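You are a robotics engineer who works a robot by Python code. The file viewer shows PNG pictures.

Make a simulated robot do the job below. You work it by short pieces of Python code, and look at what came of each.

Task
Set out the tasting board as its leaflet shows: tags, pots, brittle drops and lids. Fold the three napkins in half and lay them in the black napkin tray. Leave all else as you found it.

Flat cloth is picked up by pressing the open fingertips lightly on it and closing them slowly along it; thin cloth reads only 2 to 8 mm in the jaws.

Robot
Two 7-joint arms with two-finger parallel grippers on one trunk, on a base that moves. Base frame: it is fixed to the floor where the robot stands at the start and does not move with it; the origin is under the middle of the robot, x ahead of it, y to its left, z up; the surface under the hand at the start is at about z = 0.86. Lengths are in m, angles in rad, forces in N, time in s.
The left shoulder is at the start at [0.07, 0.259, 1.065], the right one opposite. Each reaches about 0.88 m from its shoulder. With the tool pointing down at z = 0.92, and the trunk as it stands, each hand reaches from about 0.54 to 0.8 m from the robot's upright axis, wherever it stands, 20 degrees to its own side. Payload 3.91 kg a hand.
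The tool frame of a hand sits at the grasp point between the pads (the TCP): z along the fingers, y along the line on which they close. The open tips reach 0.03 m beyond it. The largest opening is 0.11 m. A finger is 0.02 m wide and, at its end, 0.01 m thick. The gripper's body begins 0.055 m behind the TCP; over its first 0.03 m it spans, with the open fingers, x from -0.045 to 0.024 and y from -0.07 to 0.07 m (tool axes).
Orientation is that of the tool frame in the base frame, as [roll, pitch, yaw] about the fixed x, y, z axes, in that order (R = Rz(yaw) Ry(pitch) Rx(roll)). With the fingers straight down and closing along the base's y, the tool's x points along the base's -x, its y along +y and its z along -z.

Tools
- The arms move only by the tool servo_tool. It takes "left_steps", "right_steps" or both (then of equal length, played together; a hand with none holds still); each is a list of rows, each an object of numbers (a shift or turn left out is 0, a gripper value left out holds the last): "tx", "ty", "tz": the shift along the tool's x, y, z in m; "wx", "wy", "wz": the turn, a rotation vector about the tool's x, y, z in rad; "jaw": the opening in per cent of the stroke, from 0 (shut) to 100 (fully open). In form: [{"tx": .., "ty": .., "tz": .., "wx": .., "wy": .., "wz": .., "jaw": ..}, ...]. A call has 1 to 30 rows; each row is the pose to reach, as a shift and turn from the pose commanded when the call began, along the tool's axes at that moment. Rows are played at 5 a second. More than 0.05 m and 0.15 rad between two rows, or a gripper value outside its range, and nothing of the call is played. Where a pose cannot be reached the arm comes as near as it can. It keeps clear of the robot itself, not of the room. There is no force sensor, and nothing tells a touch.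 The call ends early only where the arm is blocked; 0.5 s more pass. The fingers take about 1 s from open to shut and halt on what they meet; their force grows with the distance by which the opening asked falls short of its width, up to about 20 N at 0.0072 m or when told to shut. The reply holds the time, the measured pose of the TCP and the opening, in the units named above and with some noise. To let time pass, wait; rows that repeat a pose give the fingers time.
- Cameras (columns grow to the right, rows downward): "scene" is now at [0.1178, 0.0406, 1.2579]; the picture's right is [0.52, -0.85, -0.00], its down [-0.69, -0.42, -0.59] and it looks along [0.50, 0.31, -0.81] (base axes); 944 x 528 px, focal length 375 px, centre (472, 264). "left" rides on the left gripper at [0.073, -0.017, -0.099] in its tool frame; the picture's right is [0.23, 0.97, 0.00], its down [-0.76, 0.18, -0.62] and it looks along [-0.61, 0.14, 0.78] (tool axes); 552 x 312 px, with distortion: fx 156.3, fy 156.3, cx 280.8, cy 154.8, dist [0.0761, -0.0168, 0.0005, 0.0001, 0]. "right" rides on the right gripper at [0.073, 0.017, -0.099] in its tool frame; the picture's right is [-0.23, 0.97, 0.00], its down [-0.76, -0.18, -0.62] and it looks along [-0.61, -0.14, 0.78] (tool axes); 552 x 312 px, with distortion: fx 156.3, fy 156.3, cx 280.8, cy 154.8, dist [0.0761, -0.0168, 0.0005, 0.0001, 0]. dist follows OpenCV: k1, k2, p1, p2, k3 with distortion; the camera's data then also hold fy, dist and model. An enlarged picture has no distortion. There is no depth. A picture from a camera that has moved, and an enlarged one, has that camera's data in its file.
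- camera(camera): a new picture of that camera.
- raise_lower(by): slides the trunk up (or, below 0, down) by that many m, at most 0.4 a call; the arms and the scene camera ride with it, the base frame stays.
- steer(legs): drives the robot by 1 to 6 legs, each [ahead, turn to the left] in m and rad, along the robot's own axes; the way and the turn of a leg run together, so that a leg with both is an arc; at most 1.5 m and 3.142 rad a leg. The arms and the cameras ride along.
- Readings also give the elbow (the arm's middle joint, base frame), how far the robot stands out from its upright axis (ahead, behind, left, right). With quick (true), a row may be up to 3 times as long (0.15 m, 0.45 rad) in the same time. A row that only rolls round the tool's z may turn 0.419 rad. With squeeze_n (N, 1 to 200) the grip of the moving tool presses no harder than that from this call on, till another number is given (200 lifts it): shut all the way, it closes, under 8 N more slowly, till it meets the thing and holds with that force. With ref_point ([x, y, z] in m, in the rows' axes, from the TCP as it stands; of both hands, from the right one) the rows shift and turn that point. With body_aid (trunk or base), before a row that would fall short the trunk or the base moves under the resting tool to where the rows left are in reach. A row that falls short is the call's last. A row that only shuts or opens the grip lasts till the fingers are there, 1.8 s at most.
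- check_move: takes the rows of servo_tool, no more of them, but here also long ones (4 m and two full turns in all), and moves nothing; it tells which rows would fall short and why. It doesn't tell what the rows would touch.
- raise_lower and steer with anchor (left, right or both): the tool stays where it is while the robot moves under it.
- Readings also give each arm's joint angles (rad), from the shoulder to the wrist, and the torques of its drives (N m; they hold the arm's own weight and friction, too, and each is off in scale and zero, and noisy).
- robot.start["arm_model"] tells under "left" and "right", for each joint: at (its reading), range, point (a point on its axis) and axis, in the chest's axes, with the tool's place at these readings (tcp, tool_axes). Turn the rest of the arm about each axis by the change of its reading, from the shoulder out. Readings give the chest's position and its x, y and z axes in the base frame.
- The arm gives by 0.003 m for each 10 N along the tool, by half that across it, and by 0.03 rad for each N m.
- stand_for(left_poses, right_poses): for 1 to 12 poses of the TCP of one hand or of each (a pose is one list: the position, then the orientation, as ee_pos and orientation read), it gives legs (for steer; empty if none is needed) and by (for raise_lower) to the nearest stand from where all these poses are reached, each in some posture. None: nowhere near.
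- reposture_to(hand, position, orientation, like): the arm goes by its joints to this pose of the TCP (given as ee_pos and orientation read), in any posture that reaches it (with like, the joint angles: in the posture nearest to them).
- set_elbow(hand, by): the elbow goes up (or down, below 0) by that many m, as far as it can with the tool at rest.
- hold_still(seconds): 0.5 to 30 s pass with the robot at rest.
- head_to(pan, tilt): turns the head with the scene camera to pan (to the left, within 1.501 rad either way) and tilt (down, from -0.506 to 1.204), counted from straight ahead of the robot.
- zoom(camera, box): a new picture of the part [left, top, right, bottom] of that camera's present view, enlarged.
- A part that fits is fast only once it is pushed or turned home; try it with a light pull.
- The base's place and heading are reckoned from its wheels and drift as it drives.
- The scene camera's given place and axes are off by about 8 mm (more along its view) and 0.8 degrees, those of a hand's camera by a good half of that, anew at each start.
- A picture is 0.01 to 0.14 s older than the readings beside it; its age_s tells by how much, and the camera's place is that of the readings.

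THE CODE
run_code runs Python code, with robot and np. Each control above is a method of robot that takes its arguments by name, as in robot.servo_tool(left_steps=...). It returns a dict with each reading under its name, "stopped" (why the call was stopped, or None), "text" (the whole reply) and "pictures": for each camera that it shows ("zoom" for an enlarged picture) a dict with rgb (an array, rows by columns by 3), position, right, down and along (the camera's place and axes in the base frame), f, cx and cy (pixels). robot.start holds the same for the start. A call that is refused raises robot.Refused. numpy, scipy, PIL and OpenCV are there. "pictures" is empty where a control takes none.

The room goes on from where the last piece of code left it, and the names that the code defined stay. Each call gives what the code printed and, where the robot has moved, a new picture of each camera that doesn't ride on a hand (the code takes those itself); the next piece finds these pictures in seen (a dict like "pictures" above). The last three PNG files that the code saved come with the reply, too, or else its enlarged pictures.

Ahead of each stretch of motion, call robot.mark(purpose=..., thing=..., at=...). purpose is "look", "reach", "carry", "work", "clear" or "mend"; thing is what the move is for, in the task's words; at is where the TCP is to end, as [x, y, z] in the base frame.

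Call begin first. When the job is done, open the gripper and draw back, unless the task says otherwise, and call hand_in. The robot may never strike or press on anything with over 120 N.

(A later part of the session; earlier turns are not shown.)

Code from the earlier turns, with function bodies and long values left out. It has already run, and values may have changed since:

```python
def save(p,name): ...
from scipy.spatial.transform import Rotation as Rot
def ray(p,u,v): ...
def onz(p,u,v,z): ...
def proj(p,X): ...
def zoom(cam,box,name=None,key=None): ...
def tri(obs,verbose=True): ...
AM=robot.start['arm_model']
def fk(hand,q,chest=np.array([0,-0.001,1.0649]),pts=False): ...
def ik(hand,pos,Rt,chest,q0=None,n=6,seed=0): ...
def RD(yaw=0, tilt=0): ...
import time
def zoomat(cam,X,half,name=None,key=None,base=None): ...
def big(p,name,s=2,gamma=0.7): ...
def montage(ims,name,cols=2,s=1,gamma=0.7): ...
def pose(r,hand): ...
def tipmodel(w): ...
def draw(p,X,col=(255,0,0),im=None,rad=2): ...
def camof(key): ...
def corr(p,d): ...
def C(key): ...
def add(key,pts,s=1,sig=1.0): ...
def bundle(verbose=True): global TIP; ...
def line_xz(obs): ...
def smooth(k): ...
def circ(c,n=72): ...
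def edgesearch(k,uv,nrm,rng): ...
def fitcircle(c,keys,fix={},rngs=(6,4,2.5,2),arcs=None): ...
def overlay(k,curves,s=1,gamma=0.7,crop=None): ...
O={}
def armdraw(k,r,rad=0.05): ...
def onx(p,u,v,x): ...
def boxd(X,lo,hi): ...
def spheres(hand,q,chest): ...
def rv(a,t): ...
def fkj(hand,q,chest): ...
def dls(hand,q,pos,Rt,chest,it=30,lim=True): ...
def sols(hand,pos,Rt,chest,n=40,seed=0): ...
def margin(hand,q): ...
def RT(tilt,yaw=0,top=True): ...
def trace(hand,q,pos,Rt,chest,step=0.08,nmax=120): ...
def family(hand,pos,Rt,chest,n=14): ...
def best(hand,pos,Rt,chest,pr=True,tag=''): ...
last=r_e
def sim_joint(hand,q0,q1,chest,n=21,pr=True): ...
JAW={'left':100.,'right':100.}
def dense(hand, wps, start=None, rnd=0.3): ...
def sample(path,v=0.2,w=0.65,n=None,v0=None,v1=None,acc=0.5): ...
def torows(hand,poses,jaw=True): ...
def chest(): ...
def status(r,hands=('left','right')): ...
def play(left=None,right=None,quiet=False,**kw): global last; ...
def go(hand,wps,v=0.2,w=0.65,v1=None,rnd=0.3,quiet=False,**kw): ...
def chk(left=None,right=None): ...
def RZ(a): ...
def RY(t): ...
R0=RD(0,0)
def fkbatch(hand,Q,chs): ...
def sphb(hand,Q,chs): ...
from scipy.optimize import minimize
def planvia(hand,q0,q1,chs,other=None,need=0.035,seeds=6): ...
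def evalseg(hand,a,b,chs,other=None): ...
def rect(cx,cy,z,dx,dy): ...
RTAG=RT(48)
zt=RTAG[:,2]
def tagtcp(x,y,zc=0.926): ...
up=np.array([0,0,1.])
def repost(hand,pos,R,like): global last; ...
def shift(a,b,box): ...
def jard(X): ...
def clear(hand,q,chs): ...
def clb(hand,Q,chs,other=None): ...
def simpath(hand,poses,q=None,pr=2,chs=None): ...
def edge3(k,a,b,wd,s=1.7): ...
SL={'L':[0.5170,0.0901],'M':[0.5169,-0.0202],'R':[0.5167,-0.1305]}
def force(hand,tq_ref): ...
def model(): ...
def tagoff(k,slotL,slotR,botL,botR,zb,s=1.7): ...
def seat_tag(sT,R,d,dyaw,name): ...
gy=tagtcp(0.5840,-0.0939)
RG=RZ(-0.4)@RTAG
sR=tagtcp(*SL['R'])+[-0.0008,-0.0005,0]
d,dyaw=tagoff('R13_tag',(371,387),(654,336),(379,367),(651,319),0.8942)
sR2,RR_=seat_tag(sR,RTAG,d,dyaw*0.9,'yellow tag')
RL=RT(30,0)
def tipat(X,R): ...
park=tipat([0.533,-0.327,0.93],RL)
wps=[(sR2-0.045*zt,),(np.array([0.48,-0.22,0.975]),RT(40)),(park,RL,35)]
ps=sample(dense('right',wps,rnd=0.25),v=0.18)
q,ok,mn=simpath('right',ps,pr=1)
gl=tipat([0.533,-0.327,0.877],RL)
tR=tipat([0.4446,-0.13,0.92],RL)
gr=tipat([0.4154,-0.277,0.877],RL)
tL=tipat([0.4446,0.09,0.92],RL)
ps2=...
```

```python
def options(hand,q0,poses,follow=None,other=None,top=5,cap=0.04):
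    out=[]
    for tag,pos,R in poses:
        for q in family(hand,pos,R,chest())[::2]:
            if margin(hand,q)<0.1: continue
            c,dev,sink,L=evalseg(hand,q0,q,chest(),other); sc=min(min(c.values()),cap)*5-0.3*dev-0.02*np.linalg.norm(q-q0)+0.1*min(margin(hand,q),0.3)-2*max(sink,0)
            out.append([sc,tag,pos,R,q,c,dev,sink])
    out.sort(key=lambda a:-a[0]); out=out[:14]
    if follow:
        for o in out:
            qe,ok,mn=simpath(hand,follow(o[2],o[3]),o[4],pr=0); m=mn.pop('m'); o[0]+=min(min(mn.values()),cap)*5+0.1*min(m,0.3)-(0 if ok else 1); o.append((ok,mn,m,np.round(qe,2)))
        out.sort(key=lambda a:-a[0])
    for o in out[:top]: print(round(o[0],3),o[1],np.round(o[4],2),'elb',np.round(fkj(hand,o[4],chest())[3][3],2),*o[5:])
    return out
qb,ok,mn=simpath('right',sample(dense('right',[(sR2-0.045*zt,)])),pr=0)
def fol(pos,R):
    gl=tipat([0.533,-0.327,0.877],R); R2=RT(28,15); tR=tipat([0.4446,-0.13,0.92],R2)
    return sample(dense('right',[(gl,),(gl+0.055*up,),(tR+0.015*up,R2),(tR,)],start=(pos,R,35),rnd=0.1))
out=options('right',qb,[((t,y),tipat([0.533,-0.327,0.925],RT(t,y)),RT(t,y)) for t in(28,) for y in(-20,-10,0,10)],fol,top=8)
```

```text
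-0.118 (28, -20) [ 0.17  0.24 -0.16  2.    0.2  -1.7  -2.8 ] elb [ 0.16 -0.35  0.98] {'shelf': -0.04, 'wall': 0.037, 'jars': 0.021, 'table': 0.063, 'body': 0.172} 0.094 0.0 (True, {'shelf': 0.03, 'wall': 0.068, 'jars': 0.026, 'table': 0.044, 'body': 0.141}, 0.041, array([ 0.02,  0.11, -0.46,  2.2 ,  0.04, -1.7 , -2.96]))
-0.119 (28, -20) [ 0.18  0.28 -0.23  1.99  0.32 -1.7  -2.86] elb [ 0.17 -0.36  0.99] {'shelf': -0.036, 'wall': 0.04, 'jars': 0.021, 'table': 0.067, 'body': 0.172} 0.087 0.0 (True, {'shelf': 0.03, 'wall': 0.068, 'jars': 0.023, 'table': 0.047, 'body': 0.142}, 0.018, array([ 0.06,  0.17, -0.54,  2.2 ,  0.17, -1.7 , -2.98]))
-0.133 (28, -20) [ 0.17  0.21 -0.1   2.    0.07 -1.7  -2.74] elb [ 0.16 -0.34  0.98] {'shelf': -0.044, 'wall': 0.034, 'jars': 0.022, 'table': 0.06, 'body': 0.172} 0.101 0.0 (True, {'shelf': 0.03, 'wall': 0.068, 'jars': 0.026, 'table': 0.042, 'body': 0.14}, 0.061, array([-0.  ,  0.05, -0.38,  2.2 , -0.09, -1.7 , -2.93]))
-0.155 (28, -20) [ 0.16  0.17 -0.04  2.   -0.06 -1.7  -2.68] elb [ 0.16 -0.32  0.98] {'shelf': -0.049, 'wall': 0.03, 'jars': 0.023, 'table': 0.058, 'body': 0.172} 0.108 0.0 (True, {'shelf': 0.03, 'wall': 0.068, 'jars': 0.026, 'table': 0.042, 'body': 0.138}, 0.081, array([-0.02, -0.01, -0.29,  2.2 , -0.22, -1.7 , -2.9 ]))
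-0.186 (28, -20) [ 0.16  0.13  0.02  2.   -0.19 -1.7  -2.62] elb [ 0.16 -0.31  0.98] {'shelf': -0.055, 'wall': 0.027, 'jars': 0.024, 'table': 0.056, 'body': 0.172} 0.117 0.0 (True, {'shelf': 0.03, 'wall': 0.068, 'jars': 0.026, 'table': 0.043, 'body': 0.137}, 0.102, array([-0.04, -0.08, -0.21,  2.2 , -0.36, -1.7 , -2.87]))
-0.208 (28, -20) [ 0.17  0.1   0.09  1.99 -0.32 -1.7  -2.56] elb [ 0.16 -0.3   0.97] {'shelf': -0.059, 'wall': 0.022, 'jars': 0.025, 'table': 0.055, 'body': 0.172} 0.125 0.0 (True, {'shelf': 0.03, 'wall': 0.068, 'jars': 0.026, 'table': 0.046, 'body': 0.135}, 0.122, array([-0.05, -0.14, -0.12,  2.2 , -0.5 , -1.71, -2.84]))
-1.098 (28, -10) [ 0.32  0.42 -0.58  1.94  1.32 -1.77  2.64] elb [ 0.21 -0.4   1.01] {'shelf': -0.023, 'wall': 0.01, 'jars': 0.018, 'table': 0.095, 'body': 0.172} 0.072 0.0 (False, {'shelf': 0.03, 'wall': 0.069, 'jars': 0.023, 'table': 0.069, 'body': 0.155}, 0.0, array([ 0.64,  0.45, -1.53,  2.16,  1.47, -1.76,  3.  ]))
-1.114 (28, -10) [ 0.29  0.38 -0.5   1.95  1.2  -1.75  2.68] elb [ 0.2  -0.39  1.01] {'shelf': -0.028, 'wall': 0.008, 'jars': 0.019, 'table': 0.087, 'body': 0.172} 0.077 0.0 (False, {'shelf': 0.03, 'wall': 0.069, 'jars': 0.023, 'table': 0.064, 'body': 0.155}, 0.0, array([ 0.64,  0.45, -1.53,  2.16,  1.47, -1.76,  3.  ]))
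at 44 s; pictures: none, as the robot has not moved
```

```python
def simfast(hand,poses,q,chs=None,other=None):
    chs=chest() if chs is None else chs; Q=[]; allok=True
    for p,R,j in poses:
        q,ok=dls(hand,q,p,R,chs,12); Q.append(q); allok&=ok
        if not ok: break
    Q=np.array(Q); c=clb(hand,Q,chs,other)[2]; lo,hi=np.array(AM[hand]['range']).T
    mn={k:round(float(v.min()),3) for k,v in c.items()}; m=float(np.minimum(Q-lo,hi-Q).min())
    return Q,allok,mn,m
def lidseq(t,y):
    R=[RT(t,a) for a in y]
    park=tipat([0.533,-0.327,0.925],R[1])
    A=[(sR2-0.045*zt,),(np.array([0.48,-0.22,0.972]),RT((t+48)/2,y[0])),(park,R[1],35)]
    gl=tipat([0.533,-0.327,0.878],R[1]); tR=tipat([0.4446,-0.13,0.92],R[2]); gr=tipat([0.4154,-0.277,0.878],R[3]); tL=tipat([0.4446,0.09,0.92],R[4])
    B=[(gl,),(gl+0.055*up,),(tR+0.015*up,R[2]),(tR,),(tR+0.03*up,),(gr+0.06*up,R[3]),(gr,),(gr+0.06*up,),(tipat([0.39,-0.13,0.955],R[2]),R[2]),(tL+[-0.02,0,0.03],R[4]),(tL,)]
    return A,B,park,R[1]
rng=np.random.default_rng(0); res=[]; t0=time.time(); q0=np.array(last['right_joint angles'])
while time.time()-t0<50:
    t=rng.choice([28,32,36,40]); y=np.round(rng.uniform([-5,-10,-10,0,-10],[35,30,45,60,35]))
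    A,B,park,Rp=lidseq(t,y)
    ps=sample(dense('right',A,rnd=0.2))+sample(dense('right',B,start=(park,Rp,35),rnd=0.1))
    Q,ok,mn,m=simfast('right',ps,q0)
    if ok: res.append((min(min(mn.values()),0.03)+0.05*min(m,0.3),t,y,mn,round(m,2)))
res.sort(key=lambda a:-a[0]); print(len(res))
for o in res[:10]: print(o)
```

```text
156
(0.014, np.int64(40), array([22., -8., 21., 46., 15.]), {'shelf': 0.015, 'wall': 0.082, 'jars': 0.014, 'table': 0.073, 'body': 0.104}, 0.0)
(0.014, np.int64(40), array([-4., -9., -7., 21., 12.]), {'shelf': 0.045, 'wall': 0.081, 'jars': 0.014, 'table': 0.044, 'body': 0.097}, 0.0)
(0.013, np.int64(40), array([24., -7., 21., 41., 35.]), {'shelf': 0.028, 'wall': 0.083, 'jars': 0.013, 'table': 0.052, 'body': 0.105}, 0.0)
(0.012, np.int64(40), array([23., -4., 19., 29., 16.]), {'shelf': 0.016, 'wall': 0.086, 'jars': 0.012, 'table': 0.064, 'body': 0.101}, 0.0)
(0.012, np.int64(40), array([34., -5., 21., 55., 23.]), {'shelf': 0.021, 'wall': 0.085, 'jars': 0.012, 'table': 0.063, 'body': 0.105}, 0.0)
(0.01, np.int64(40), array([28., -5., 15., 14., 28.]), {'shelf': 0.01, 'wall': 0.085, 'jars': 0.013, 'table': 0.05, 'body': 0.099}, 0.0)
(0.008, np.int64(40), array([ 4., -7., -2.,  7.,  7.]), {'shelf': 0.045, 'wall': 0.083, 'jars': 0.008, 'table': 0.041, 'body': 0.095}, 0.0)
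(0.008, np.int64(40), array([-0., -9., -4.,  5., 32.]), {'shelf': 0.043, 'wall': 0.081, 'jars': 0.008, 'table': 0.044, 'body': 0.096}, 0.0)
(0.007, np.int64(40), array([26.,  4., 23., 48., 32.]), {'shelf': 0.043, 'wall': 0.086, 'jars': 0.007, 'table': 0.048, 'body': 0.107}, 0.0)
(0.007, np.int64(40), array([25.,  4., 14., 37., 32.]), {'shelf': 0.007, 'wall': 0.086, 'jars': 0.007, 'table': 0.046, 'body': 0.1}, 0.0)
at 44 s; pictures: none, as the robot has not moved
```

```python
print(tri([(C('c'),775,130),(C('d'),742,167),(C('e'),665,240),(C('R2'),750/2,44/2)]))
for k,u,v in(('R2',750/2,44/2),('R2',830/2,330/2),('e',665,240),('e',765,497)): print(onz(C(k),u,v,0.90))
print('jar lid radius',np.linalg.norm(onz(C('e'),838,318,1.042)-onz(C('e'),774,303,1.042))/2, np.linalg.norm(onz(C('e'),794,262,1.01)-onz(C('e'),732,250,1.01))/2)
print('bottle cap',tri([(C('e'),936,294),(C('R1'),120/2,293/2)]))
```

```text
(array([ 0.5646, -0.394 ,  0.9718]), [17.5, 11.3, 19.0, 9.0])
[ 0.6394 -0.4334  0.9   ]
[ 0.4338 -0.4304  0.9   ]
[ 0.6376 -0.4303  0.9   ]
[ 0.1605 -0.4374  0.9   ]
jar lid radius 0.04366484932662612 0.05067410052814849
bottle cap (array([ 0.3802, -0.6264,  1.1105]), [0.5, 0.5])
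at 44 s; pictures: none, as the robot has not moved
```

```python
def jard(X):
    out=[]
    for cx,cy,top,rr in((0.388,-0.508,1.045,0.05),(0.512,-0.515,1.015,0.055),(0.38,-0.626,1.115,0.04)):
        dr=np.hypot(X[...,0]-cx,X[...,1]-cy)-rr; dz=X[...,2]-top
        out.append(np.hypot(np.maximum(dr,0),np.maximum(dz,0))+np.minimum(np.maximum(dr,dz),0))
    out.append(boxd(X,np.array([0.0,-1.2,0.5]),np.array([0.7,-0.43,0.91])))
    return np.min(out,0)
def lidseq(t,y,last_part=True):
    R=[RT(t,a) for a in y]
    park=tipat([0.533,-0.327,0.925],R[1])
    A=[(sR2-0.045*zt,),(np.array([0.48,-0.22,0.972]),RT((t+48)/2,y[0])),(park,R[1],35)]
    gl=tipat([0.533,-0.327,0.878],R[1]); tR=tipat([0.4446,-0.13,0.92],R[2]); gr=tipat([0.4154,-0.277,0.878],R[3]); tL=tipat([0.4446,0.09,0.92],R[4])
    B=[(gl,),(gl+0.055*up,),(tR+0.015*up,R[2]),(tR,),(tR+0.03*up,),(gr+0.06*up,R[3]),(gr,),(gr+0.075*up,),(tipat([0.4446,-0.13,0.958],R[2]),R[2]),(tL+[0,-0.03,0.038],R[4]),(tL,)]
    return A,B,park,R[1]
res=[]; t0=time.time()
while time.time()-t0<60:
    t=rng.choice([34,37,40,43]); y=np.round(rng.uniform([-5,-12,-10,5,-10],[35,20,45,65,35]))
    A,B,park,Rp=lidseq(t,y)
    ps=sample(dense('right',A,rnd=0.2))+sample(dense('right',B,start=(park,Rp,35),rnd=0.1))
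    Q,ok,mn,m=simfast('right',ps,q0)
    if ok: res.append((min(min(mn.values()),0.03)+0.1*min(m,0.2),t,y,mn,round(m,2)))
res.sort(key=lambda a:-a[0]); print(len(res))
for o in res[:10]: print(o)
t,y=res[0][1:3]; A,B,park,Rp=lidseq(t,y)
ps=sample(dense('right',A,rnd=0.2))+sample(dense('right',B,start=(park,Rp,35),rnd=0.1)); simpath('right',ps,pr=2);
```

```text
394
(0.03902002535079442, np.int64(43), array([ 22., -11.,  -3.,  20.,   5.]), {'shelf': 0.037, 'wall': 0.079, 'jars': 0.033, 'table': 0.074, 'body': 0.13}, 0.09)
(0.03705770904421952, np.int64(43), array([ 24., -12.,   8.,  10.,  22.]), {'shelf': 0.036, 'wall': 0.078, 'jars': 0.031, 'table': 0.048, 'body': 0.13}, 0.07)
(0.03681621510360324, np.int64(43), array([20., -2., -3., 26., 31.]), {'shelf': 0.036, 'wall': 0.088, 'jars': 0.027, 'table': 0.068, 'body': 0.129}, 0.1)
(0.034623590270110416, np.int64(43), array([22., -7.,  4.,  9.,  1.]), {'shelf': 0.037, 'wall': 0.083, 'jars': 0.027, 'table': 0.057, 'body': 0.129}, 0.08)
(0.03448642102163204, np.int64(43), array([ 24., -11.,  11.,   9.,  20.]), {'shelf': 0.036, 'wall': 0.079, 'jars': 0.028, 'table': 0.047, 'body': 0.132}, 0.06)
(0.03443032959721954, np.int64(43), array([ 16., -10.,  -3.,  24.,  -6.]), {'shelf': 0.037, 'wall': 0.08, 'jars': 0.029, 'table': 0.076, 'body': 0.13}, 0.05)
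(0.034369903002025665, np.int64(43), array([ 23., -12.,  -6.,   6.,  13.]), {'shelf': 0.036, 'wall': 0.078, 'jars': 0.028, 'table': 0.065, 'body': 0.125}, 0.06)
(0.033715406536559134, np.int64(43), array([18., -2., -7., 29., 10.]), {'shelf': 0.037, 'wall': 0.088, 'jars': 0.024, 'table': 0.061, 'body': 0.13}, 0.1)
(0.03341050112997918, np.int64(43), array([  7., -10.,  -5.,  38.,  27.]), {'shelf': 0.036, 'wall': 0.08, 'jars': 0.027, 'table': 0.042, 'body': 0.13}, 0.06)
(0.03331323493433389, np.int64(43), array([  5., -12.,   8.,  18.,  18.]), {'shelf': 0.036, 'wall': 0.078, 'jars': 0.024, 'table': 0.046, 'body': 0.132}, 0.09)
0 [ 0.489 -0.13   0.95 ] True [ 0.92  0.56 -1.74  2.09  0.14 -1.52 -1.57] elb [ 0.34 -0.44  1.13] {'shelf': 0.066, 'wall': 0.113, 'jars': 0.036, 'table': 0.137, 'body': 0.193, 'm': 0.427}
2 [ 0.473 -0.165  0.97 ] True [ 0.65  0.72 -1.39  2.22  0.16 -1.38 -1.97] elb [ 0.26 -0.49  1.1 ] {'shelf': 0.056, 'wall': 0.12, 'jars': 0.038, 'table': 0.159, 'body': 0.176, 'm': 0.293}
4 [ 0.481 -0.221  0.971] True [ 0.18  0.52 -0.24  2.19 -1.16 -1.02 -1.75] elb [ 0.16 -0.44  1.02] {'shelf': 0.093, 'wall': 0.1, 'jars': 0.049, 'table': 0.099, 'body': 0.214, 'm': 0.303}
6 [ 0.494 -0.265  0.961] True [ 0.14  0.51 -0.19  2.15 -1.06 -1.15 -1.74] elb [ 0.15 -0.44  1.01] {'shelf': 0.112, 'wall': 0.1, 'jars': 0.044, 'table': 0.094, 'body': 0.228, 'm': 0.363}
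8 [ 0.507 -0.304  0.951] True [ 0.1   0.5  -0.18  2.09 -0.82 -1.27 -1.83] elb [ 0.14 -0.44  1.01] {'shelf': 0.121, 'wall': 0.091, 'jars': 0.041, 'table': 0.091, 'body': 0.236, 'm': 0.418}
10 [ 0.513 -0.323  0.947] True [ 0.11  0.54 -0.23  2.06 -0.67 -1.31 -1.84] elb [ 0.14 -0.45  1.02] {'shelf': 0.125, 'wall': 0.079, 'jars': 0.038, 'table': 0.098, 'body': 0.242, 'm': 0.449}
12 [ 0.513 -0.323  0.913] True [ 0.18  0.72 -0.59  1.99 -0.25 -1.22 -1.89] elb [ 0.15 -0.5   1.05] {'shelf': 0.144, 'wall': 0.079, 'jars': 0.033, 'table': 0.109, 'body': 0.255, 'm': 0.52}
14 [ 0.497 -0.288  0.955] True [ 0.12  0.48 -0.25  2.14 -0.8  -1.4  -1.74] elb [ 0.14 -0.43  1.01] {'shelf': 0.098, 'wall': 0.096, 'jars': 0.038, 'table': 0.088, 'body': 0.223, 'm': 0.378}
16 [ 0.464 -0.217  0.956] True [ 0.21  0.5  -0.55  2.21 -0.77 -1.54 -1.57] elb [ 0.17 -0.43  1.01] {'shelf': 0.074, 'wall': 0.132, 'jars': 0.043, 'table': 0.093, 'body': 0.183, 'm': 0.299}
18 [ 0.432 -0.145  0.957] True [ 0.26  0.39 -0.75  2.24 -0.84 -1.71 -1.43] elb [ 0.19 -0.39  1.  ] {'shelf': 0.06, 'wall': 0.168, 'jars': 0.041, 'table': 0.081, 'body': 0.153, 'm': 0.274}
20 [ 0.421 -0.147  0.971] True [ 0.2   0.38 -0.68  2.31 -0.77 -1.69 -1.61] elb [ 0.16 -0.39  0.99] {'shelf': 0.048, 'wall': 0.182, 'jars': 0.035, 'table': 0.074, 'body': 0.136, 'm': 0.201}
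22 [ 0.407 -0.224  0.965] True [ 0.47  0.93 -1.28  2.39  0.02 -1.3  -1.91] elb [ 0.19 -0.55  1.12] {'shelf': 0.098, 'wall': 0.185, 'jars': 0.084, 'table': 0.16, 'body': 0.146, 'm': 0.123}
24 [ 0.396 -0.284  0.941] True [ 0.59  1.17 -1.52  2.32  0.12 -0.91 -1.96] elb [ 0.17 -0.6   1.2 ] {'shelf': 0.162, 'wall': 0.187, 'jars': 0.071, 'table': 0.137, 'body': 0.197, 'm': 0.195}
26 [ 0.396 -0.284  0.943] True [ 0.6   1.17 -1.51  2.32  0.1  -0.91 -1.95] elb [ 0.17 -0.6   1.2 ] {'shelf': 0.16, 'wall': 0.187, 'jars': 0.073, 'table': 0.139, 'body': 0.196, 'm': 0.188}
28 [ 0.405 -0.236  0.977] True [ 0.8   1.01 -1.61  2.42 -0.1  -1.26 -1.62] elb [ 0.23 -0.56  1.18] {'shelf': 0.101, 'wall': 0.185, 'jars': 0.076, 'table': 0.172, 'body': 0.146, 'm': 0.09}
30 [ 0.419 -0.159  0.979] True [ 0.99  0.64 -1.91  2.35  0.32 -1.66 -1.64] elb [ 0.33 -0.46  1.16] {'shelf': 0.044, 'wall': 0.183, 'jars': 0.053, 'table': 0.175, 'body': 0.13, 'm': 0.16}
32 [ 0.424 -0.081  0.98 ] True [ 0.95  0.39 -1.84  2.23  0.38 -1.82 -1.68] elb [ 0.36 -0.38  1.12] {'shelf': 0.037, 'wall': 0.178, 'jars': 0.054, 'table': 0.176, 'body': 0.134, 'm': 0.182}
34 [ 0.424 -0.002  0.98 ] True [ 0.91  0.2  -1.79  2.08  0.4  -1.85 -1.77] elb [ 0.36 -0.31  1.1 ] {'shelf': 0.037, 'wall': 0.176, 'jars': 0.104, 'table': 0.176, 'body': 0.134, 'm': 0.161}
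36 [0.424 0.067 0.969] True [ 0.86  0.04 -1.75  1.9   0.4  -1.8  -1.84] elb [ 0.35 -0.24  1.09] {'shelf': 0.047, 'wall': 0.174, 'jars': 0.16, 'table': 0.164, 'body': 0.14, 'm': 0.206}
38 [0.424 0.088 0.942] True [ 0.82 -0.01 -1.77  1.78  0.4  -1.73 -1.83] elb [ 0.34 -0.23  1.08] {'shelf': 0.073, 'wall': 0.174, 'jars': 0.178, 'table': 0.138, 'body': 0.156, 'm': 0.276}
at 44 s; pictures: none, as the robot has not moved
```

```python
print('room corner',onx(C('s'),200,0,0.64),onx(C('s'),250,100,0.64))
def RB(t,y=0): return RT(t,y,False)
WELL={'L':np.array([0.4444,0.0899]),'M':np.array([0.4444,-0.0202]),'R':np.array([0.4444,-0.1303])}
def potseq(t,y,Rstart):
    wps=[]
    for k,(n,w) in enumerate((('ypot','R'),('bpot','M'),('rpot','L'))):
        Ra=RB(t,y[2*k]) if k else Rstart; Rb=RB(t,y[2*k+1]); c=O[n][:2]
        gp=tipat([*c,0.88],Ra); tp=tipat([*WELL[w],0.891],Rb)
        if k: wps+=[(gp+0.033*up,Ra)]
        wps+=[(gp,Ra),(gp+0.032*up,)]
        if k: wps+=[(tipat([0.45,0.2,0.912],RB(t,(y[2*k]+y[2*k+1])/2)),RB(t,(y[2*k]+y[2*k+1])/2))]
        wps+=[(tp+0.02*up,Rb),(tp,),(tp+0.035*up,)]
    return wps
ql=np.array(last['left_joint angles']); res=[]; t0=time.time(); tried=0
while time.time()-t0<70:
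    tried+=1
    v1=rng.uniform([0.25,0.05,1.15],[0.40,0.50,1.3]); v2=rng.uniform([0.28,0.1,1.0],[0.45,0.50,1.12])
    a=np.round(rng.uniform([0,-50,10,-60,-45],[25,30,50,30,15]))
    Rs=RB(35,a[4]); pre=tipat([*O['ypot'][:2],0.925],Rs)
    A=[(v1,RB(a[0],a[1])),(v2,RB(a[2],a[3])),(pre,Rs,80)]
    ps=sample(dense('left',A)); Q,ok,mn,m=simfast('left',ps,ql)
    if ok: res.append((min(min(mn.values()),0.03)+0.05*min(m,0.1)-0.0005*len(ps),np.round(v1,3),np.round(v2,3),a,mn,round(m,2),np.round(Q[-1],2),len(ps)))
res.sort(key=lambda a:-a[0]); print(tried,len(res))
for o in res[:10]: print(o)
```

```text
room corner [0.64  1.093 0.904] [0.64   1.0981 0.6543]
10995 12
(-0.0495, array([0.381, 0.138, 1.298]), array([0.448, 0.301, 1.028]), array([ 3.,  9., 26., 10.,  4.]), {'shelf': -0.042, 'wall': 0.154, 'jars': 0.573, 'table': 0.157, 'body': 0.039}, 0.0, array([ 1.35,  0.64, -2.02,  2.27, -1.33, -1.11, -2.98]), 15)
(-0.057, array([0.367, 0.113, 1.202]), array([0.438, 0.266, 1.017]), array([ 7., 19., 27.,  3., 14.]), {'shelf': -0.05, 'wall': 0.141, 'jars': 0.528, 'table': 0.157, 'body': 0.038}, 0.0, array([ 1.49,  0.37, -2.29,  2.26, -1.47, -1.02, -2.36]), 14)
(-0.0605, array([0.344, 0.105, 1.208]), array([0.431, 0.25 , 1.107]), array([ 8., 26., 11.,  8.,  5.]), {'shelf': -0.053, 'wall': 0.159, 'jars': 0.527, 'table': 0.157, 'body': 0.034}, 0.0, array([ 1.34,  0.62, -2.  ,  2.27, -1.4 , -1.11, -2.9 ]), 15)
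(-0.069, array([0.397, 0.181, 1.298]), array([0.373, 0.238, 1.021]), array([ 8., 20., 13., 18.,  4.]), {'shelf': -0.061, 'wall': 0.136, 'jars': 0.584, 'table': 0.157, 'body': 0.039}, 0.0, array([ 1.65,  0.4 , -2.55,  2.28, -0.85, -1.1 , -2.94]), 16)
(-0.07200000000000001, array([0.4  , 0.178, 1.178]), array([0.391, 0.181, 1.014]), array([10., -3., 18., 23.,  4.]), {'shelf': -0.065, 'wall': 0.128, 'jars': 0.556, 'table': 0.157, 'body': 0.041}, 0.0, array([ 1.42,  0.6 , -2.14,  2.27, -1.23, -1.11, -2.97]), 14)
(-0.07300000000000001, array([0.391, 0.202, 1.226]), array([0.437, 0.155, 1.067]), array([ 8., -0., 22.,  8., 12.]), {'shelf': -0.066, 'wall': 0.131, 'jars': 0.543, 'table': 0.157, 'body': 0.041}, 0.0, array([ 1.49,  0.41, -2.27,  2.26, -1.44, -1.05, -2.46]), 14)
(-0.07550000000000001, array([0.354, 0.168, 1.238]), array([0.429, 0.257, 1.092]), array([ 5., -9., 22., 18., 13.]), {'shelf': -0.069, 'wall': 0.126, 'jars': 0.579, 'table': 0.157, 'body': 0.042}, 0.0, array([ 1.63,  0.22, -2.57,  2.26, -1.15, -1.02, -2.39]), 13)
(-0.07750000000000001, array([0.371, 0.242, 1.258]), array([0.403, 0.319, 1.015]), array([ 6., -1., 14., 27., 14.]), {'shelf': -0.07, 'wall': 0.125, 'jars': 0.59, 'table': 0.157, 'body': 0.041}, 0.0, array([ 1.63,  0.21, -2.57,  2.26, -1.17, -1.01, -2.34]), 15)
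(-0.082, array([0.336, 0.053, 1.18 ]), array([0.419, 0.161, 1.034]), array([ 15., -20.,  17.,  -0.,   9.]), {'shelf': -0.075, 'wall': 0.128, 'jars': 0.467, 'table': 0.157, 'body': 0.034}, 0.0, array([ 1.64,  0.29, -2.57,  2.27, -1.04, -1.06, -2.59]), 14)
(-0.0865, array([0.351, 0.088, 1.292]), array([0.442, 0.109, 1.019]), array([11., -4., 10., 11., 14.]), {'shelf': -0.079, 'wall': 0.126, 'jars': 0.48, 'table': 0.157, 'body': 0.033}, 0.0, array([ 1.49,  0.37, -2.29,  2.26, -1.47, -1.02, -2.36]), 15)
at 44 s; pictures: none, as the robot has not moved
```

```python
def RW(tilt,az,spin): return RZ(az)@RY(tilt)@RZ(spin)@R0   # lean `tilt` toward azimuth az, spin 0 = camera below, 180 = camera on top
def potseq(t,y,Rstart):
    wps=[]
    for k,(n,w) in enumerate((('ypot','R'),('bpot','M'),('rpot','L'))):
        Ra=RT(t,y[2*k]) if k else Rstart; Rb=RT(t,y[2*k+1]); c=O[n][:2]
        gp=tipat([*c,0.88],Ra); tp=tipat([*WELL[w],0.891],Rb)
        if k: wps+=[(tipat([0.44,0.2,0.925],RT(t,y[2*k]/2+y[2*k-1]/2)),RT(t,y[2*k]/2+y[2*k-1]/2)),(gp+0.033*up,Ra)]
        wps+=[(gp,Ra),(gp+0.032*up,)]
        if k: wps+=[(tipat([0.45,0.2,0.912],RT(t,(y[2*k]+y[2*k+1])/2)),RT(t,(y[2*k]+y[2*k+1])/2))]
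        wps+=[(tp+0.02*up,Rb),(tp,),(tp+0.035*up,)]
    return wps
def mkA(x):
    v1,v2,v3,a=x[:3],x[3:6],x[6:9],x[9:]
    Rs=RT(38,a[8]); pre=tipat([*O['ypot'][:2],0.925],Rs)
    return [(v1,RW(0,0,a[0])),(v2,RW(a[1],a[2],a[3]-a[2])),(v3,RW(a[4],a[5],a[6]-a[5])),(pre,Rs,80)],pre,Rs
lo_=np.array([0.30,0.25,1.22, 0.25,0.40,1.08, 0.3,0.35,0.96, 0,0,-40,50,20,-50,120,0,-35]); hi_=np.array([0.37,0.45,1.34, 0.42,0.6,1.22, 0.5,0.55,1.04, 60,25,40,130,50,30,190,1,10])
def scoreA(x):
    A,pre,Rs=mkA(x); ps=sample(dense('left',A)); Q,ok,mn,m=simfast('left',ps,ql)
    mn['body']+=0.01
    return (min(min(mn.values()),0.03)+0.1*min(m,0.08)-0.0004*len(ps)-(0 if ok else 0.2*(1.2-len(Q)/len(ps)))),mn,round(m,2),np.round(Q[-1],2),len(ps),ok
pop=[]; t0=time.time()
while time.time()-t0<80:
    if len(pop)<300: x=rng.uniform(lo_,hi_)
    else:
        pop.sort(key=lambda a:-a[0][0]); pop=pop[:300]; x=np.clip(pop[rng.integers(15)][1]+rng.normal(size=len(lo_))*(hi_-lo_)*0.12*(rng.random(len(lo_))<0.5),lo_,hi_)
    pop.append((scoreA(x),x))
pop.sort(key=lambda a:-a[0][0])
for s,x in pop[:5]: print(s,np.round(x,2))
xA=pop[0][1]; A,pre,Rs=mkA(xA); simpath('left',sample(dense('left',A)),pr=2);
```

```text
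(0.019999999999999997, {'shelf': 0.032, 'wall': 0.137, 'jars': 0.598, 'table': 0.152, 'body': 0.04}, 0.0, array([ 1.5 ,  0.87, -2.47,  2.27,  0.01, -0.98, -1.26]), 25, True) [  0.31   0.38   1.34   0.42   0.5    1.11   0.43   0.4    1.01  52.88  21.5  -38.65 113.57  34.68 -22.27 137.65   0.74 -16.02]
(0.019999999999999997, {'shelf': 0.032, 'wall': 0.11, 'jars': 0.598, 'table': 0.152, 'body': 0.04}, 0.0, array([ 1.48,  0.89, -2.42,  2.27, -0.03, -0.98, -1.27]), 25, True) [  0.31   0.38   1.34   0.41   0.5    1.11   0.47   0.4    1.01  52.88  21.5  -28.17 114.81  29.6  -22.27 137.65   0.74 -16.02]
(0.019999999999999997, {'shelf': 0.032, 'wall': 0.138, 'jars': 0.598, 'table': 0.152, 'body': 0.04}, 0.0, array([ 1.52,  0.83, -2.48,  2.27, -0.04, -1.05, -1.13]), 25, True) [  0.31   0.38   1.34   0.42   0.49   1.1    0.43   0.4    1.01  52.88  21.5  -35.12 113.57  35.39 -22.27 137.65   0.84 -12.05]
(0.019999999999999997, {'shelf': 0.031, 'wall': 0.108, 'jars': 0.597, 'table': 0.152, 'body': 0.04}, 0.0, array([ 1.5 ,  0.88, -2.45,  2.27, -0.  , -0.98, -1.27]), 25, True) [  0.31   0.38   1.34   0.42   0.5    1.11   0.47   0.4    1.01  56.73  21.5  -24.2  114.81  34.67 -22.27 137.65   0.81 -16.08]
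(0.019999999999999997, {'shelf': 0.033, 'wall': 0.135, 'jars': 0.599, 'table': 0.152, 'body': 0.041}, 0.0, array([ 1.52,  0.83, -2.48,  2.27, -0.04, -1.05, -1.13]), 25, True) [  0.31   0.38   1.34   0.42   0.52   1.1    0.43   0.4    1.    48.13  21.5  -35.12 105.18  35.39 -22.27 137.65   0.84 -12.05]
0 [0.288 0.152 1.313] True [ 2.23  0.46 -1.24  2.51 -1.36  0.83 -2.4 ] elb [0.34 0.4  1.56] {'shelf': 0.039, 'wall': 0.228, 'jars': 0.598, 'table': 0.461, 'body': 0.03, 'm': 0.005}
2 [0.294 0.219 1.321] True [ 2.87  0.58 -2.15  2.51 -0.82  0.79 -2.47] elb [0.18 0.44 1.65] {'shelf': 0.057, 'wall': 0.27, 'jars': 0.662, 'table': 0.479, 'body': 0.065, 'm': 0.0}
4 [0.3   0.288 1.329] True [ 2.97  0.73 -2.29  2.49 -1.01  0.84 -2.51] elb [0.14 0.5  1.63] {'shelf': 0.041, 'wall': 0.254, 'jars': 0.733, 'table': 0.474, 'body': 0.099, 'm': 0.0}
6 [0.306 0.357 1.336] True [ 2.96  0.91 -2.27  2.41 -1.37  0.86 -2.59] elb [0.13 0.54 1.58] {'shelf': 0.032, 'wall': 0.242, 'jars': 0.808, 'table': 0.465, 'body': 0.15, 'm': 0.002}
8 [0.324 0.4   1.306] True [ 2.95  1.05 -2.37  2.36 -1.46  0.73 -2.53] elb [0.13 0.58 1.54] {'shelf': 0.046, 'wall': 0.224, 'jars': 0.823, 'table': 0.456, 'body': 0.203, 'm': 0.004}
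10 [0.35  0.426 1.253] True [ 2.87  1.2  -2.45  2.31 -1.44  0.53 -2.41] elb [0.14 0.6  1.48] {'shelf': 0.06, 'wall': 0.205, 'jars': 0.822, 'table': 0.445, 'body': 0.253, 'm': 0.026}
12 [0.375 0.453 1.199] True [ 2.78  1.33 -2.52  2.22 -1.39  0.35 -2.32] elb [0.13 0.62 1.43] {'shelf': 0.053, 'wall': 0.18, 'jars': 0.82, 'table': 0.428, 'body': 0.304, 'm': 0.046}
14 [0.401 0.479 1.146] True [ 2.67  1.44 -2.57  2.11 -1.28  0.2  -2.25] elb [0.12 0.63 1.39] {'shelf': 0.079, 'wall': 0.154, 'jars': 0.817, 'table': 0.371, 'body': 0.342, 'm': 0.0}
16 [0.421 0.481 1.092] True [ 2.48  1.49 -2.57  2.07 -1.05  0.04 -2.11] elb [0.12 0.63 1.36] {'shelf': 0.094, 'wall': 0.138, 'jars': 0.815, 'table': 0.313, 'body': 0.347, 'm': 0.0}
18 [0.428 0.431 1.037] True [ 2.16  1.44 -2.57  2.19 -0.65 -0.26 -1.88] elb [0.14 0.63 1.36] {'shelf': 0.058, 'wall': 0.138, 'jars': 0.809, 'table': 0.25, 'body': 0.31, 'm': 0.0}
20 [0.432 0.368 0.993] True [ 1.82  1.23 -2.57  2.26 -0.23 -0.59 -1.67] elb [0.21 0.61 1.35] {'shelf': 0.033, 'wall': 0.141, 'jars': 0.734, 'table': 0.2, 'body': 0.264, 'm': 0.0}
22 [0.435 0.3   0.963] True [ 1.59  0.99 -2.5   2.28 -0.03 -0.86 -1.41] elb [0.29 0.57 1.32] {'shelf': 0.052, 'wall': 0.148, 'jars': 0.659, 'table': 0.167, 'body': 0.22, 'm': 0.062}
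24 [0.437 0.267 0.949] True [ 1.5   0.87 -2.47  2.27  0.01 -0.98 -1.26] elb [0.33 0.54 1.3 ] {'shelf': 0.04, 'wall': 0.152, 'jars': 0.624, 'table': 0.152, 'body': 0.206, 'm': 0.099}
at 44 s; pictures: none, as the robot has not moved
```

```python
l1=tri([(C('a'),590,124),(C('b'),614,252),(C('e'),567,104)]); l2=tri([(C('a'),596,277),(C('b'),627,408),(C('e'),558,224)]); print(l1,l2)
sl=(l1[0][0]-l2[0][0])/(l1[0][2]-l2[0][2]); print('lean',sl)
nrm=np.array([-1,0,sl])/np.hypot(1,sl); LP=l2[0]
def shelfd(X):
    d1=boxd(X,np.array([0.417,-0.15,1.168]),np.array([0.7,0.328,1.19]))
    dn=(X-LP)@nrm-0.003; dy=np.maximum(-0.135-X[...,1],X[...,1]-0.31); dz=np.maximum(1.19-X[...,2],X[...,2]-1.62)
    v=np.stack([dn,dy,dz],-1); d2=np.linalg.norm(np.maximum(v,0),axis=-1)+np.minimum(v.max(-1),0)
    return np.minimum(d1,d2)
def clb(hand,Q,chs,other=None):
    pos,Rt,X,r=sphb(hand,Q,chs)
    body=(chs+[-0.15,-0.17,-0.13],chs+[0.135,0.17,0.1]); head=(chs+[-0.05,-0.1,0.1],chs+[0.17,0.1,0.35])
    c=dict(shelf=(shelfd(X)-r).min(1),wall=(0.635-X[...,0]-r).min(1),jars=(jard(X)-r).min(1),table=(X[...,2]-r-0.86)[:,:14].min(1),body=(np.minimum(boxd(X,*body),boxd(X,*head))-r)[:,5:].min(1))
    if other is not None:
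        Xo,ro=other; c['other']=(np.linalg.norm(X[:,:,None]-Xo[None,None],axis=-1)-r[None,:,None]-ro[None,None]).min((1,2))
    return pos,Rt,c
lo_=np.array([0.26,-0.02,1.15, 0.24,-0.02,1.0, 0.28,0.0,0.94, -20,0,-90,20,10,-70,100,0,-40]); hi_=np.array([0.36,0.2,1.3, 0.4,0.25,1.15, 0.45,0.35,1.02, 70,35,40,150,50,30,190,1,10])
pop=[]; t0=time.time()
while time.time()-t0<70:
    if len(pop)<400: x=rng.uniform(lo_,hi_)
    else:
        pop.sort(key=lambda a:-a[0][0]); pop=pop[:400]; x=np.clip(pop[rng.integers(15)][1]+rng.normal(size=len(lo_))*(hi_-lo_)*0.12*(rng.random(len(lo_))<0.5),lo_,hi_)
    pop.append((scoreA(x),x))
pop.sort(key=lambda a:-a[0][0])
for s,x in pop[:3]: print(s,np.round(x,2))
xB=pop[0][1]; A,pre,Rs=mkA(xB); simpath('left',sample(dense('left',A)),pr=2);
```

```text
(array([ 0.4832, -0.1072,  1.3166]), [1.6, 4.2, 2.6]) (array([ 0.4205, -0.1073,  1.2027]), [1.7, 0.6, 2.3])
lean 0.5500165898620611
(0.0174, {'shelf': 0.029, 'wall': 0.134, 'jars': 0.451, 'table': 0.152, 'body': 0.039}, 0.0, array([ 1.52,  1.02, -2.4 ,  2.17, -0.05, -0.53, -1.68]), 29, True) [  0.29   0.09   1.22   0.29   0.07   1.01   0.4    0.35   0.97  26.42   0.    22.62 126.06  33.64 -31.82 154.17   0.11 -40.  ]
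(0.0172, {'shelf': 0.028, 'wall': 0.134, 'jars': 0.446, 'table': 0.152, 'body': 0.04}, 0.0, array([ 1.51,  1.03, -2.38,  2.17, -0.05, -0.53, -1.68]), 27, True) [  0.29   0.09   1.24   0.29   0.07   1.01   0.4    0.35   0.97  17.66   0.     9.84 113.95  33.64 -31.82 154.17   0.22 -40.  ]
(0.017, {'shelf': 0.027, 'wall': 0.136, 'jars': 0.444, 'table': 0.152, 'body': 0.032}, 0.0, array([ 1.51,  1.  , -2.41,  2.19, -0.02, -0.62, -1.62]), 25, True) [  0.29   0.08   1.3    0.29   0.07   1.01   0.41   0.35   0.96  18.87   4.3   14.9   72.24  40.46 -29.86 148.24   0.16 -35.19]
0 [0.287 0.128 1.299] True [ 2.2   0.38 -1.25  2.5  -1.34  0.77 -2.33] elb [0.36 0.37 1.56] {'shelf': 0.134, 'wall': 0.217, 'jars': 0.57, 'table': 0.461, 'body': 0.029, 'm': 0.013}
2 [0.289 0.103 1.252] True [ 2.31  0.28 -1.6   2.51 -1.05  0.54 -2.04] elb [0.35 0.33 1.59] {'shelf': 0.097, 'wall': 0.23, 'jars': 0.53, 'table': 0.467, 'body': 0.04, 'm': 0.003}
4 [0.291 0.087 1.21 ] True [ 2.28  0.17 -1.74  2.51 -0.96  0.37 -1.76] elb [0.36 0.29 1.58] {'shelf': 0.064, 'wall': 0.216, 'jars': 0.506, 'table': 0.442, 'body': 0.045, 'm': 0.0}
6 [0.29  0.083 1.18 ] True [ 2.36  0.07 -1.97  2.51 -0.75  0.23 -1.52] elb [0.34 0.26 1.6 ] {'shelf': 0.048, 'wall': 0.23, 'jars': 0.503, 'table': 0.412, 'body': 0.051, 'm': 0.0}
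8 [0.29  0.08  1.149] True [ 2.34 -0.02 -2.08  2.51 -0.68  0.12 -1.27] elb [0.35 0.23 1.59] {'shelf': 0.041, 'wall': 0.222, 'jars': 0.494, 'table': 0.381, 'body': 0.059, 'm': 0.003}
10 [0.29  0.078 1.118] True [ 2.26 -0.08 -2.14  2.5  -0.67  0.02 -1.02] elb [0.37 0.2  1.57] {'shelf': 0.03, 'wall': 0.205, 'jars': 0.473, 'table': 0.35, 'body': 0.074, 'm': 0.015}
12 [0.29  0.075 1.087] True [ 2.18 -0.14 -2.2   2.47 -0.66 -0.08 -0.78] elb [0.38 0.18 1.54] {'shelf': 0.037, 'wall': 0.191, 'jars': 0.458, 'table': 0.319, 'body': 0.081, 'm': 0.038}
14 [0.29  0.072 1.057] True [ 2.1  -0.19 -2.26  2.44 -0.66 -0.16 -0.54] elb [0.4  0.16 1.51] {'shelf': 0.033, 'wall': 0.178, 'jars': 0.451, 'table': 0.289, 'body': 0.082, 'm': 0.072}
16 [0.291 0.073 1.029] True [ 2.03 -0.22 -2.33  2.41 -0.65 -0.22 -0.31] elb [0.41 0.16 1.48] {'shelf': 0.038, 'wall': 0.168, 'jars': 0.455, 'table': 0.261, 'body': 0.095, 'm': 0.107}
18 [0.305 0.11  1.005] True [ 1.93 -0.11 -2.45  2.45 -0.63 -0.45 -0.23] elb [0.43 0.2  1.45] {'shelf': 0.046, 'wall': 0.147, 'jars': 0.493, 'table': 0.236, 'body': 0.109, 'm': 0.062}
20 [0.333 0.182 0.995] True [ 1.85  0.25 -2.57  2.51 -0.6  -0.7  -0.49] elb [0.43 0.33 1.42] {'shelf': 0.03, 'wall': 0.141, 'jars': 0.556, 'table': 0.223, 'body': 0.121, 'm': 0.0}
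22 [0.36  0.254 0.985] True [ 1.76  0.78 -2.53  2.46 -0.51 -0.75 -0.99] elb [0.35 0.51 1.37] {'shelf': 0.029, 'wall': 0.213, 'jars': 0.621, 'table': 0.207, 'body': 0.166, 'm': 0.04}
24 [0.387 0.326 0.976] True [ 1.69  1.2  -2.48  2.34 -0.3  -0.6  -1.44] elb [0.23 0.6  1.34] {'shelf': 0.038, 'wall': 0.197, 'jars': 0.687, 'table': 0.188, 'body': 0.23, 'm': 0.09}
26 [0.424 0.303 0.958] True [ 1.56  1.12 -2.43  2.22 -0.1  -0.54 -1.63] elb [0.25 0.59 1.32] {'shelf': 0.053, 'wall': 0.155, 'jars': 0.665, 'table': 0.163, 'body': 0.25, 'm': 0.14}
28 [0.44  0.274 0.949] True [ 1.52  1.02 -2.4   2.17 -0.05 -0.53 -1.68] elb [0.28 0.57 1.31] {'shelf': 0.044, 'wall': 0.134, 'jars': 0.638, 'table': 0.152, 'body': 0.252, 'm': 0.166}
at 44 s; pictures: none, as the robot has not moved
```

```python
lo,hi=np.array(AM['left']['range']).T
oR=None
def ev(q1,det=False):
    c,dev,sink,L=evalseg('left',ql,q1,chest()); p,R=fk('left',q1,chest())
    c['body']+=0.01
    tgt=np.array([0.42,0.30,0.97])
    cost=300*sum(min(v-0.035,0)**2 for v in c.values())+100*max(dev-0.15,0)**2+100*max(sink-0.02,0)**2+1.0*np.linalg.norm(p-tgt)+0.15*Rot.from_matrix(R@RT(35,-10,TOP).T).magnitude()+100*max(0.95-p[2],0)**2+0.1*L+0.3*max(q1[0]-1.2,0)
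    return (cost,c,dev,sink,L,np.round(p,3),np.round(R[:,2],2),np.round(R[:,0],2)) if det else cost
def evalseg(hand,a,b,chs,other=None):
    ts=np.linspace(0,1,25)[:,None]; Q=a*(1-ts)+b*ts; pos,Rt,c=clb(hand,Q,chs,other); d=pos[-1]-pos[0]
    u=np.clip((pos-pos[0])@d/(d@d+1e-9),0,1); dev=np.linalg.norm(pos-pos[0]-u[:,None]*d,axis=1)
    f=(lambda v:float(v)) if RAW else (lambda v:round(float(v),3))
    return {n:f(x.min()) for n,x in c.items()},f(dev.max()),f(min(pos[0,2],pos[-1,2])-pos[:,2].min()),f(np.linalg.norm(np.diff(pos,axis=0),axis=1).sum())
for TOP in(True,False):
    out=[]; RAW=True
    for k in range(10):
        q=np.clip(np.array([0.7,0.9,-1.3,2.2,-0.5,-1.0,-1.5 if TOP else 1.5])+rng.normal(size=7)*0.5,lo+0.1,hi-0.1)
        s=minimize(ev,q,method='L-BFGS-B',bounds=list(zip(lo+0.1,hi-0.1)),options=dict(maxiter=60)); out.append((s.fun,s.x))
    out.sort(key=lambda a:a[0]); RAW=False
    for f,q in out[:4]: print(TOP,np.round(q,2),ev(q,True))
```

```text
True [-0.14  2.13 -0.42  2.41 -0.21  0.55 -0.78] (np.float64(0.40543573151044543), {'shelf': 0.03, 'wall': 0.205, 'jars': 0.572, 'table': 0.351, 'body': 0.033}, 0.029, 0.0, 0.272, array([0.292, 0.333, 1.16 ]), array([-0.02, -0.7 , -0.71]), array([ 0.99, -0.1 ,  0.07]))
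True [ 0.32  1.67 -0.31  2.41 -0.87  0.67 -0.9 ] (np.float64(0.41900988600612815), {'shelf': 0.031, 'wall': 0.203, 'jars': 0.576, 'table': 0.361, 'body': 0.033}, 0.029, 0.0, 0.247, array([0.289, 0.319, 1.174]), array([-0.1 , -0.74, -0.67]), array([ 0.94, -0.3 ,  0.19]))
True [ 1.12  1.88 -1.35  2.41 -0.6   0.62 -1.13] (np.float64(0.42265809121516235), {'shelf': 0.029, 'wall': 0.214, 'jars': 0.582, 'table': 0.334, 'body': 0.033}, 0.036, 0.0, 0.278, array([0.272, 0.352, 1.16 ]), array([ 0.14, -0.81, -0.57]), array([ 0.91, -0.11,  0.39]))
True [ 0.26  1.39 -1.9   2.41  1.01  0.24 -2.9 ] (np.float64(0.433004635055733), {'shelf': 0.02, 'wall': 0.188, 'jars': 0.529, 'table': 0.16, 'body': 0.033}, 0.109, 0.0, 0.453, array([0.276, 0.29 , 1.048]), array([ 0.78, -0.61, -0.12]), array([-0.02, -0.21,  0.98]))
False [-0.73  2.47  0.95  2.41 -0.95  0.51 -2.9 ] (np.float64(0.4209093407587407), {'shelf': 0.033, 'wall': 0.206, 'jars': 0.58, 'table': 0.377, 'body': 0.033}, 0.137, 0.0, 0.399, array([0.353, 0.237, 1.211]), array([-0.13, -0.1 , -0.99]), array([-0.98, -0.11,  0.14]))
False [ 1.2   1.9  -1.    2.41 -0.94  0.65  1.96] (np.float64(0.42499480309618826), {'shelf': 0.033, 'wall': 0.19, 'jars': 0.582, 'table': 0.411, 'body': 0.033}, 0.041, 0.0, 0.296, array([0.287, 0.396, 1.214]), array([ 0.21, -0.63, -0.74]), array([-0.84,  0.27, -0.47]))
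False [ 0.96  1.92 -0.75  2.41 -0.87  0.63  2.04] (np.float64(0.4278823486330744), {'shelf': 0.032, 'wall': 0.189, 'jars': 0.582, 'table': 0.417, 'body': 0.033}, 0.039, 0.0, 0.287, array([0.3  , 0.394, 1.231]), array([ 0.23, -0.6 , -0.77]), array([-0.84,  0.27, -0.47]))
False [ 0.78  1.82 -0.5   2.41 -1.02  0.68  1.97] (np.float64(0.4363106530517597), {'shelf': 0.031, 'wall': 0.19, 'jars': 0.582, 'table': 0.41, 'body': 0.033}, 0.036, 0.0, 0.273, array([0.298, 0.379, 1.227]), array([ 0.11, -0.58, -0.8 ]), array([-0.8 ,  0.43, -0.41]))
at 44 s; pictures: none, as the robot has not moved
```

```python
def mkA(x):
    v1,v2,v3,a=x[:3],x[3:6],x[6:9],x[9:]
    Rs=RT(38,a[9]); pre=tipat([*O['ypot'][:2],0.925],Rs)
    return [(v1,RW(a[0],a[1],a[2]-a[1])),(v2,RW(a[3],a[4],a[5]-a[4])),(v3,RW(a[6],a[7],a[8]-a[7])),(pre,Rs,80)],pre,Rs
lo_=np.array([0.26,0.15,1.2, 0.24,0.25,1.08, 0.28,0.26,0.96, 0,-110,0,15,-110,30,20,-90,90,-45]); hi_=np.array([0.35,0.36,1.32, 0.38,0.45,1.22, 0.45,0.45,1.08, 40,-30,80,60,-30,150,55,0,190,0])
def scoreA(x):
    A,pre,Rs=mkA(x); ps=sample(dense('left',A)); Q,ok,mn,m=simfast('left',ps,ql)
    mn['body']+=0.01; m=float(np.minimum(Q-lo,hi-Q)[min(3,len(Q)-1):].min())
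    return (min(min(mn.values()),0.035)+0.2*min(m,0.1)-0.0006*len(ps)-0.02*max(Q[-1][0]-0.8,0)-(0 if ok else 0.2*(1.2-len(Q)/len(ps)))),mn,round(m,2),np.round(Q[-1],2),len(ps),ok
pop=[]; t0=time.time()
while time.time()-t0<80:
    if len(pop)<400: x=rng.uniform(lo_,hi_)
    else:
        pop.sort(key=lambda a:-a[0][0]); pop=pop[:400]; x=np.clip(pop[rng.integers(12)][1]+rng.normal(size=len(lo_))*(hi_-lo_)*0.12*(rng.random(len(lo_))<0.5),lo_,hi_)
    pop.append((scoreA(x),x))
pop.sort(key=lambda a:-a[0][0])
for s,x in pop[:3]: print(s,np.round(x,2))
xC=pop[0][1]; A,pre,Rs=mkA(xC); psL=sample(dense('left',A)); qL1,_,_=simpath('left',psL,pr=2)
```

```text
(np.float64(0.037590821074195174), {'shelf': 0.044, 'wall': 0.117, 'jars': 0.582, 'table': 0.152, 'body': 0.042}, 0.11, array([ 0.86,  1.14, -1.47,  2.18, -0.47, -0.61, -1.71]), 27, True) [   0.34    0.15    1.3     0.28    0.39    1.22    0.45    0.45    1.     39.11 -110.     10.8    58.25  -98.59   62.71   55.    -90.    114.14  -36.43]
(np.float64(0.037430399707768666), {'shelf': 0.043, 'wall': 0.118, 'jars': 0.582, 'table': 0.152, 'body': 0.041}, 0.1, array([ 0.9 ,  1.13, -1.52,  2.19, -0.45, -0.61, -1.7 ]), 26, True) [   0.34    0.15    1.3     0.29    0.39    1.18    0.45    0.45    1.02   30.95 -110.     21.48   58.25 -102.5    62.71   53.06  -90.    113.83  -35.92]
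(np.float64(0.03728779637395062), {'shelf': 0.041, 'wall': 0.111, 'jars': 0.582, 'table': 0.152, 'body': 0.04}, 0.11, array([ 0.88,  1.12, -1.5 ,  2.21, -0.45, -0.69, -1.64]), 27, True) [   0.35    0.15    1.32    0.27    0.33    1.19    0.45    0.45    1.02   34.82 -110.     32.29   58.35 -110.     67.22   55.    -90.    121.85  -31.89]
0 [0.292 0.136 1.31 ] True [ 2.19  0.45 -1.24  2.48 -1.34  0.79 -2.44] elb [0.35 0.4  1.55] {'shelf': 0.138, 'wall': 0.223, 'jars': 0.582, 'table': 0.459, 'body': 0.032, 'm': 0.034}
2 [0.312 0.141 1.307] True [ 2.06  0.64 -1.22  2.43 -1.27  0.74 -2.52] elb [0.35 0.46 1.5 ] {'shelf': 0.117, 'wall': 0.226, 'jars': 0.586, 'table': 0.448, 'body': 0.069, 'm': 0.078}
4 [0.331 0.148 1.304] True [ 1.9   0.81 -1.19  2.38 -1.15  0.71 -2.59] elb [0.33 0.51 1.44] {'shelf': 0.089, 'wall': 0.218, 'jars': 0.595, 'table': 0.437, 'body': 0.111, 'm': 0.133}
6 [0.333 0.185 1.291] True [ 1.77  1.02 -1.18  2.38 -1.06  0.75 -2.59] elb [0.28 0.57 1.4 ] {'shelf': 0.074, 'wall': 0.209, 'jars': 0.628, 'table': 0.428, 'body': 0.142, 'm': 0.132}
8 [0.315 0.253 1.267] True [ 1.67  1.31 -1.2   2.39 -1.03  0.85 -2.6 ] elb [0.19 0.62 1.36] {'shelf': 0.065, 'wall': 0.218, 'jars': 0.688, 'table': 0.421, 'body': 0.164, 'm': 0.121}
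10 [0.297 0.322 1.244] True [ 1.59  1.55 -1.26  2.32 -1.07  0.95 -2.69] elb [0.11 0.64 1.35] {'shelf': 0.073, 'wall': 0.235, 'jars': 0.752, 'table': 0.419, 'body': 0.187, 'm': 0.192}
12 [0.288 0.384 1.216] True [ 1.51  1.69 -1.34  2.17 -1.15  1.02 -2.81] elb [0.06 0.64 1.35] {'shelf': 0.073, 'wall': 0.25, 'jars': 0.813, 'table': 0.384, 'body': 0.224, 'm': 0.194}
14 [0.329 0.409 1.157] True [ 1.41  1.6  -1.46  1.98 -1.12  0.94 -2.77] elb [0.09 0.64 1.34] {'shelf': 0.051, 'wall': 0.217, 'jars': 0.814, 'table': 0.326, 'body': 0.264, 'm': 0.23}
16 [0.377 0.425 1.096] True [ 1.32  1.46 -1.54  1.75 -1.06  0.9  -2.68] elb [0.14 0.63 1.32] {'shelf': 0.107, 'wall': 0.177, 'jars': 0.811, 'table': 0.266, 'body': 0.311, 'm': 0.322}
18 [0.425 0.442 1.034] True [ 1.25  1.3  -1.6   1.48 -1.02  0.91 -2.59] elb [0.19 0.62 1.3 ] {'shelf': 0.137, 'wall': 0.132, 'jars': 0.806, 'table': 0.207, 'body': 0.368, 'm': 0.416}
20 [0.448 0.418 0.993] True [ 1.07  1.29 -1.48  1.57 -0.79  0.68 -2.26] elb [0.19 0.61 1.28] {'shelf': 0.122, 'wall': 0.12, 'jars': 0.802, 'table': 0.175, 'body': 0.386, 'm': 0.675}
22 [0.445 0.358 0.975] True [ 0.93  1.32 -1.43  1.9  -0.55  0.19 -1.97] elb [0.17 0.62 1.27] {'shelf': 0.069, 'wall': 0.124, 'jars': 0.73, 'table': 0.169, 'body': 0.335, 'm': 0.612}
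24 [0.441 0.301 0.957] True [ 0.88  1.22 -1.45  2.12 -0.47 -0.34 -1.79] elb [0.19 0.6  1.24] {'shelf': 0.055, 'wall': 0.132, 'jars': 0.665, 'table': 0.158, 'body': 0.28, 'm': 0.396}
26 [0.44  0.273 0.949] True [ 0.86  1.14 -1.47  2.18 -0.47 -0.61 -1.71] elb [0.21 0.59 1.22] {'shelf': 0.044, 'wall': 0.137, 'jars': 0.635, 'table': 0.152, 'body': 0.245, 'm': 0.329}
at 44 s; pictures: none, as the robot has not moved
```

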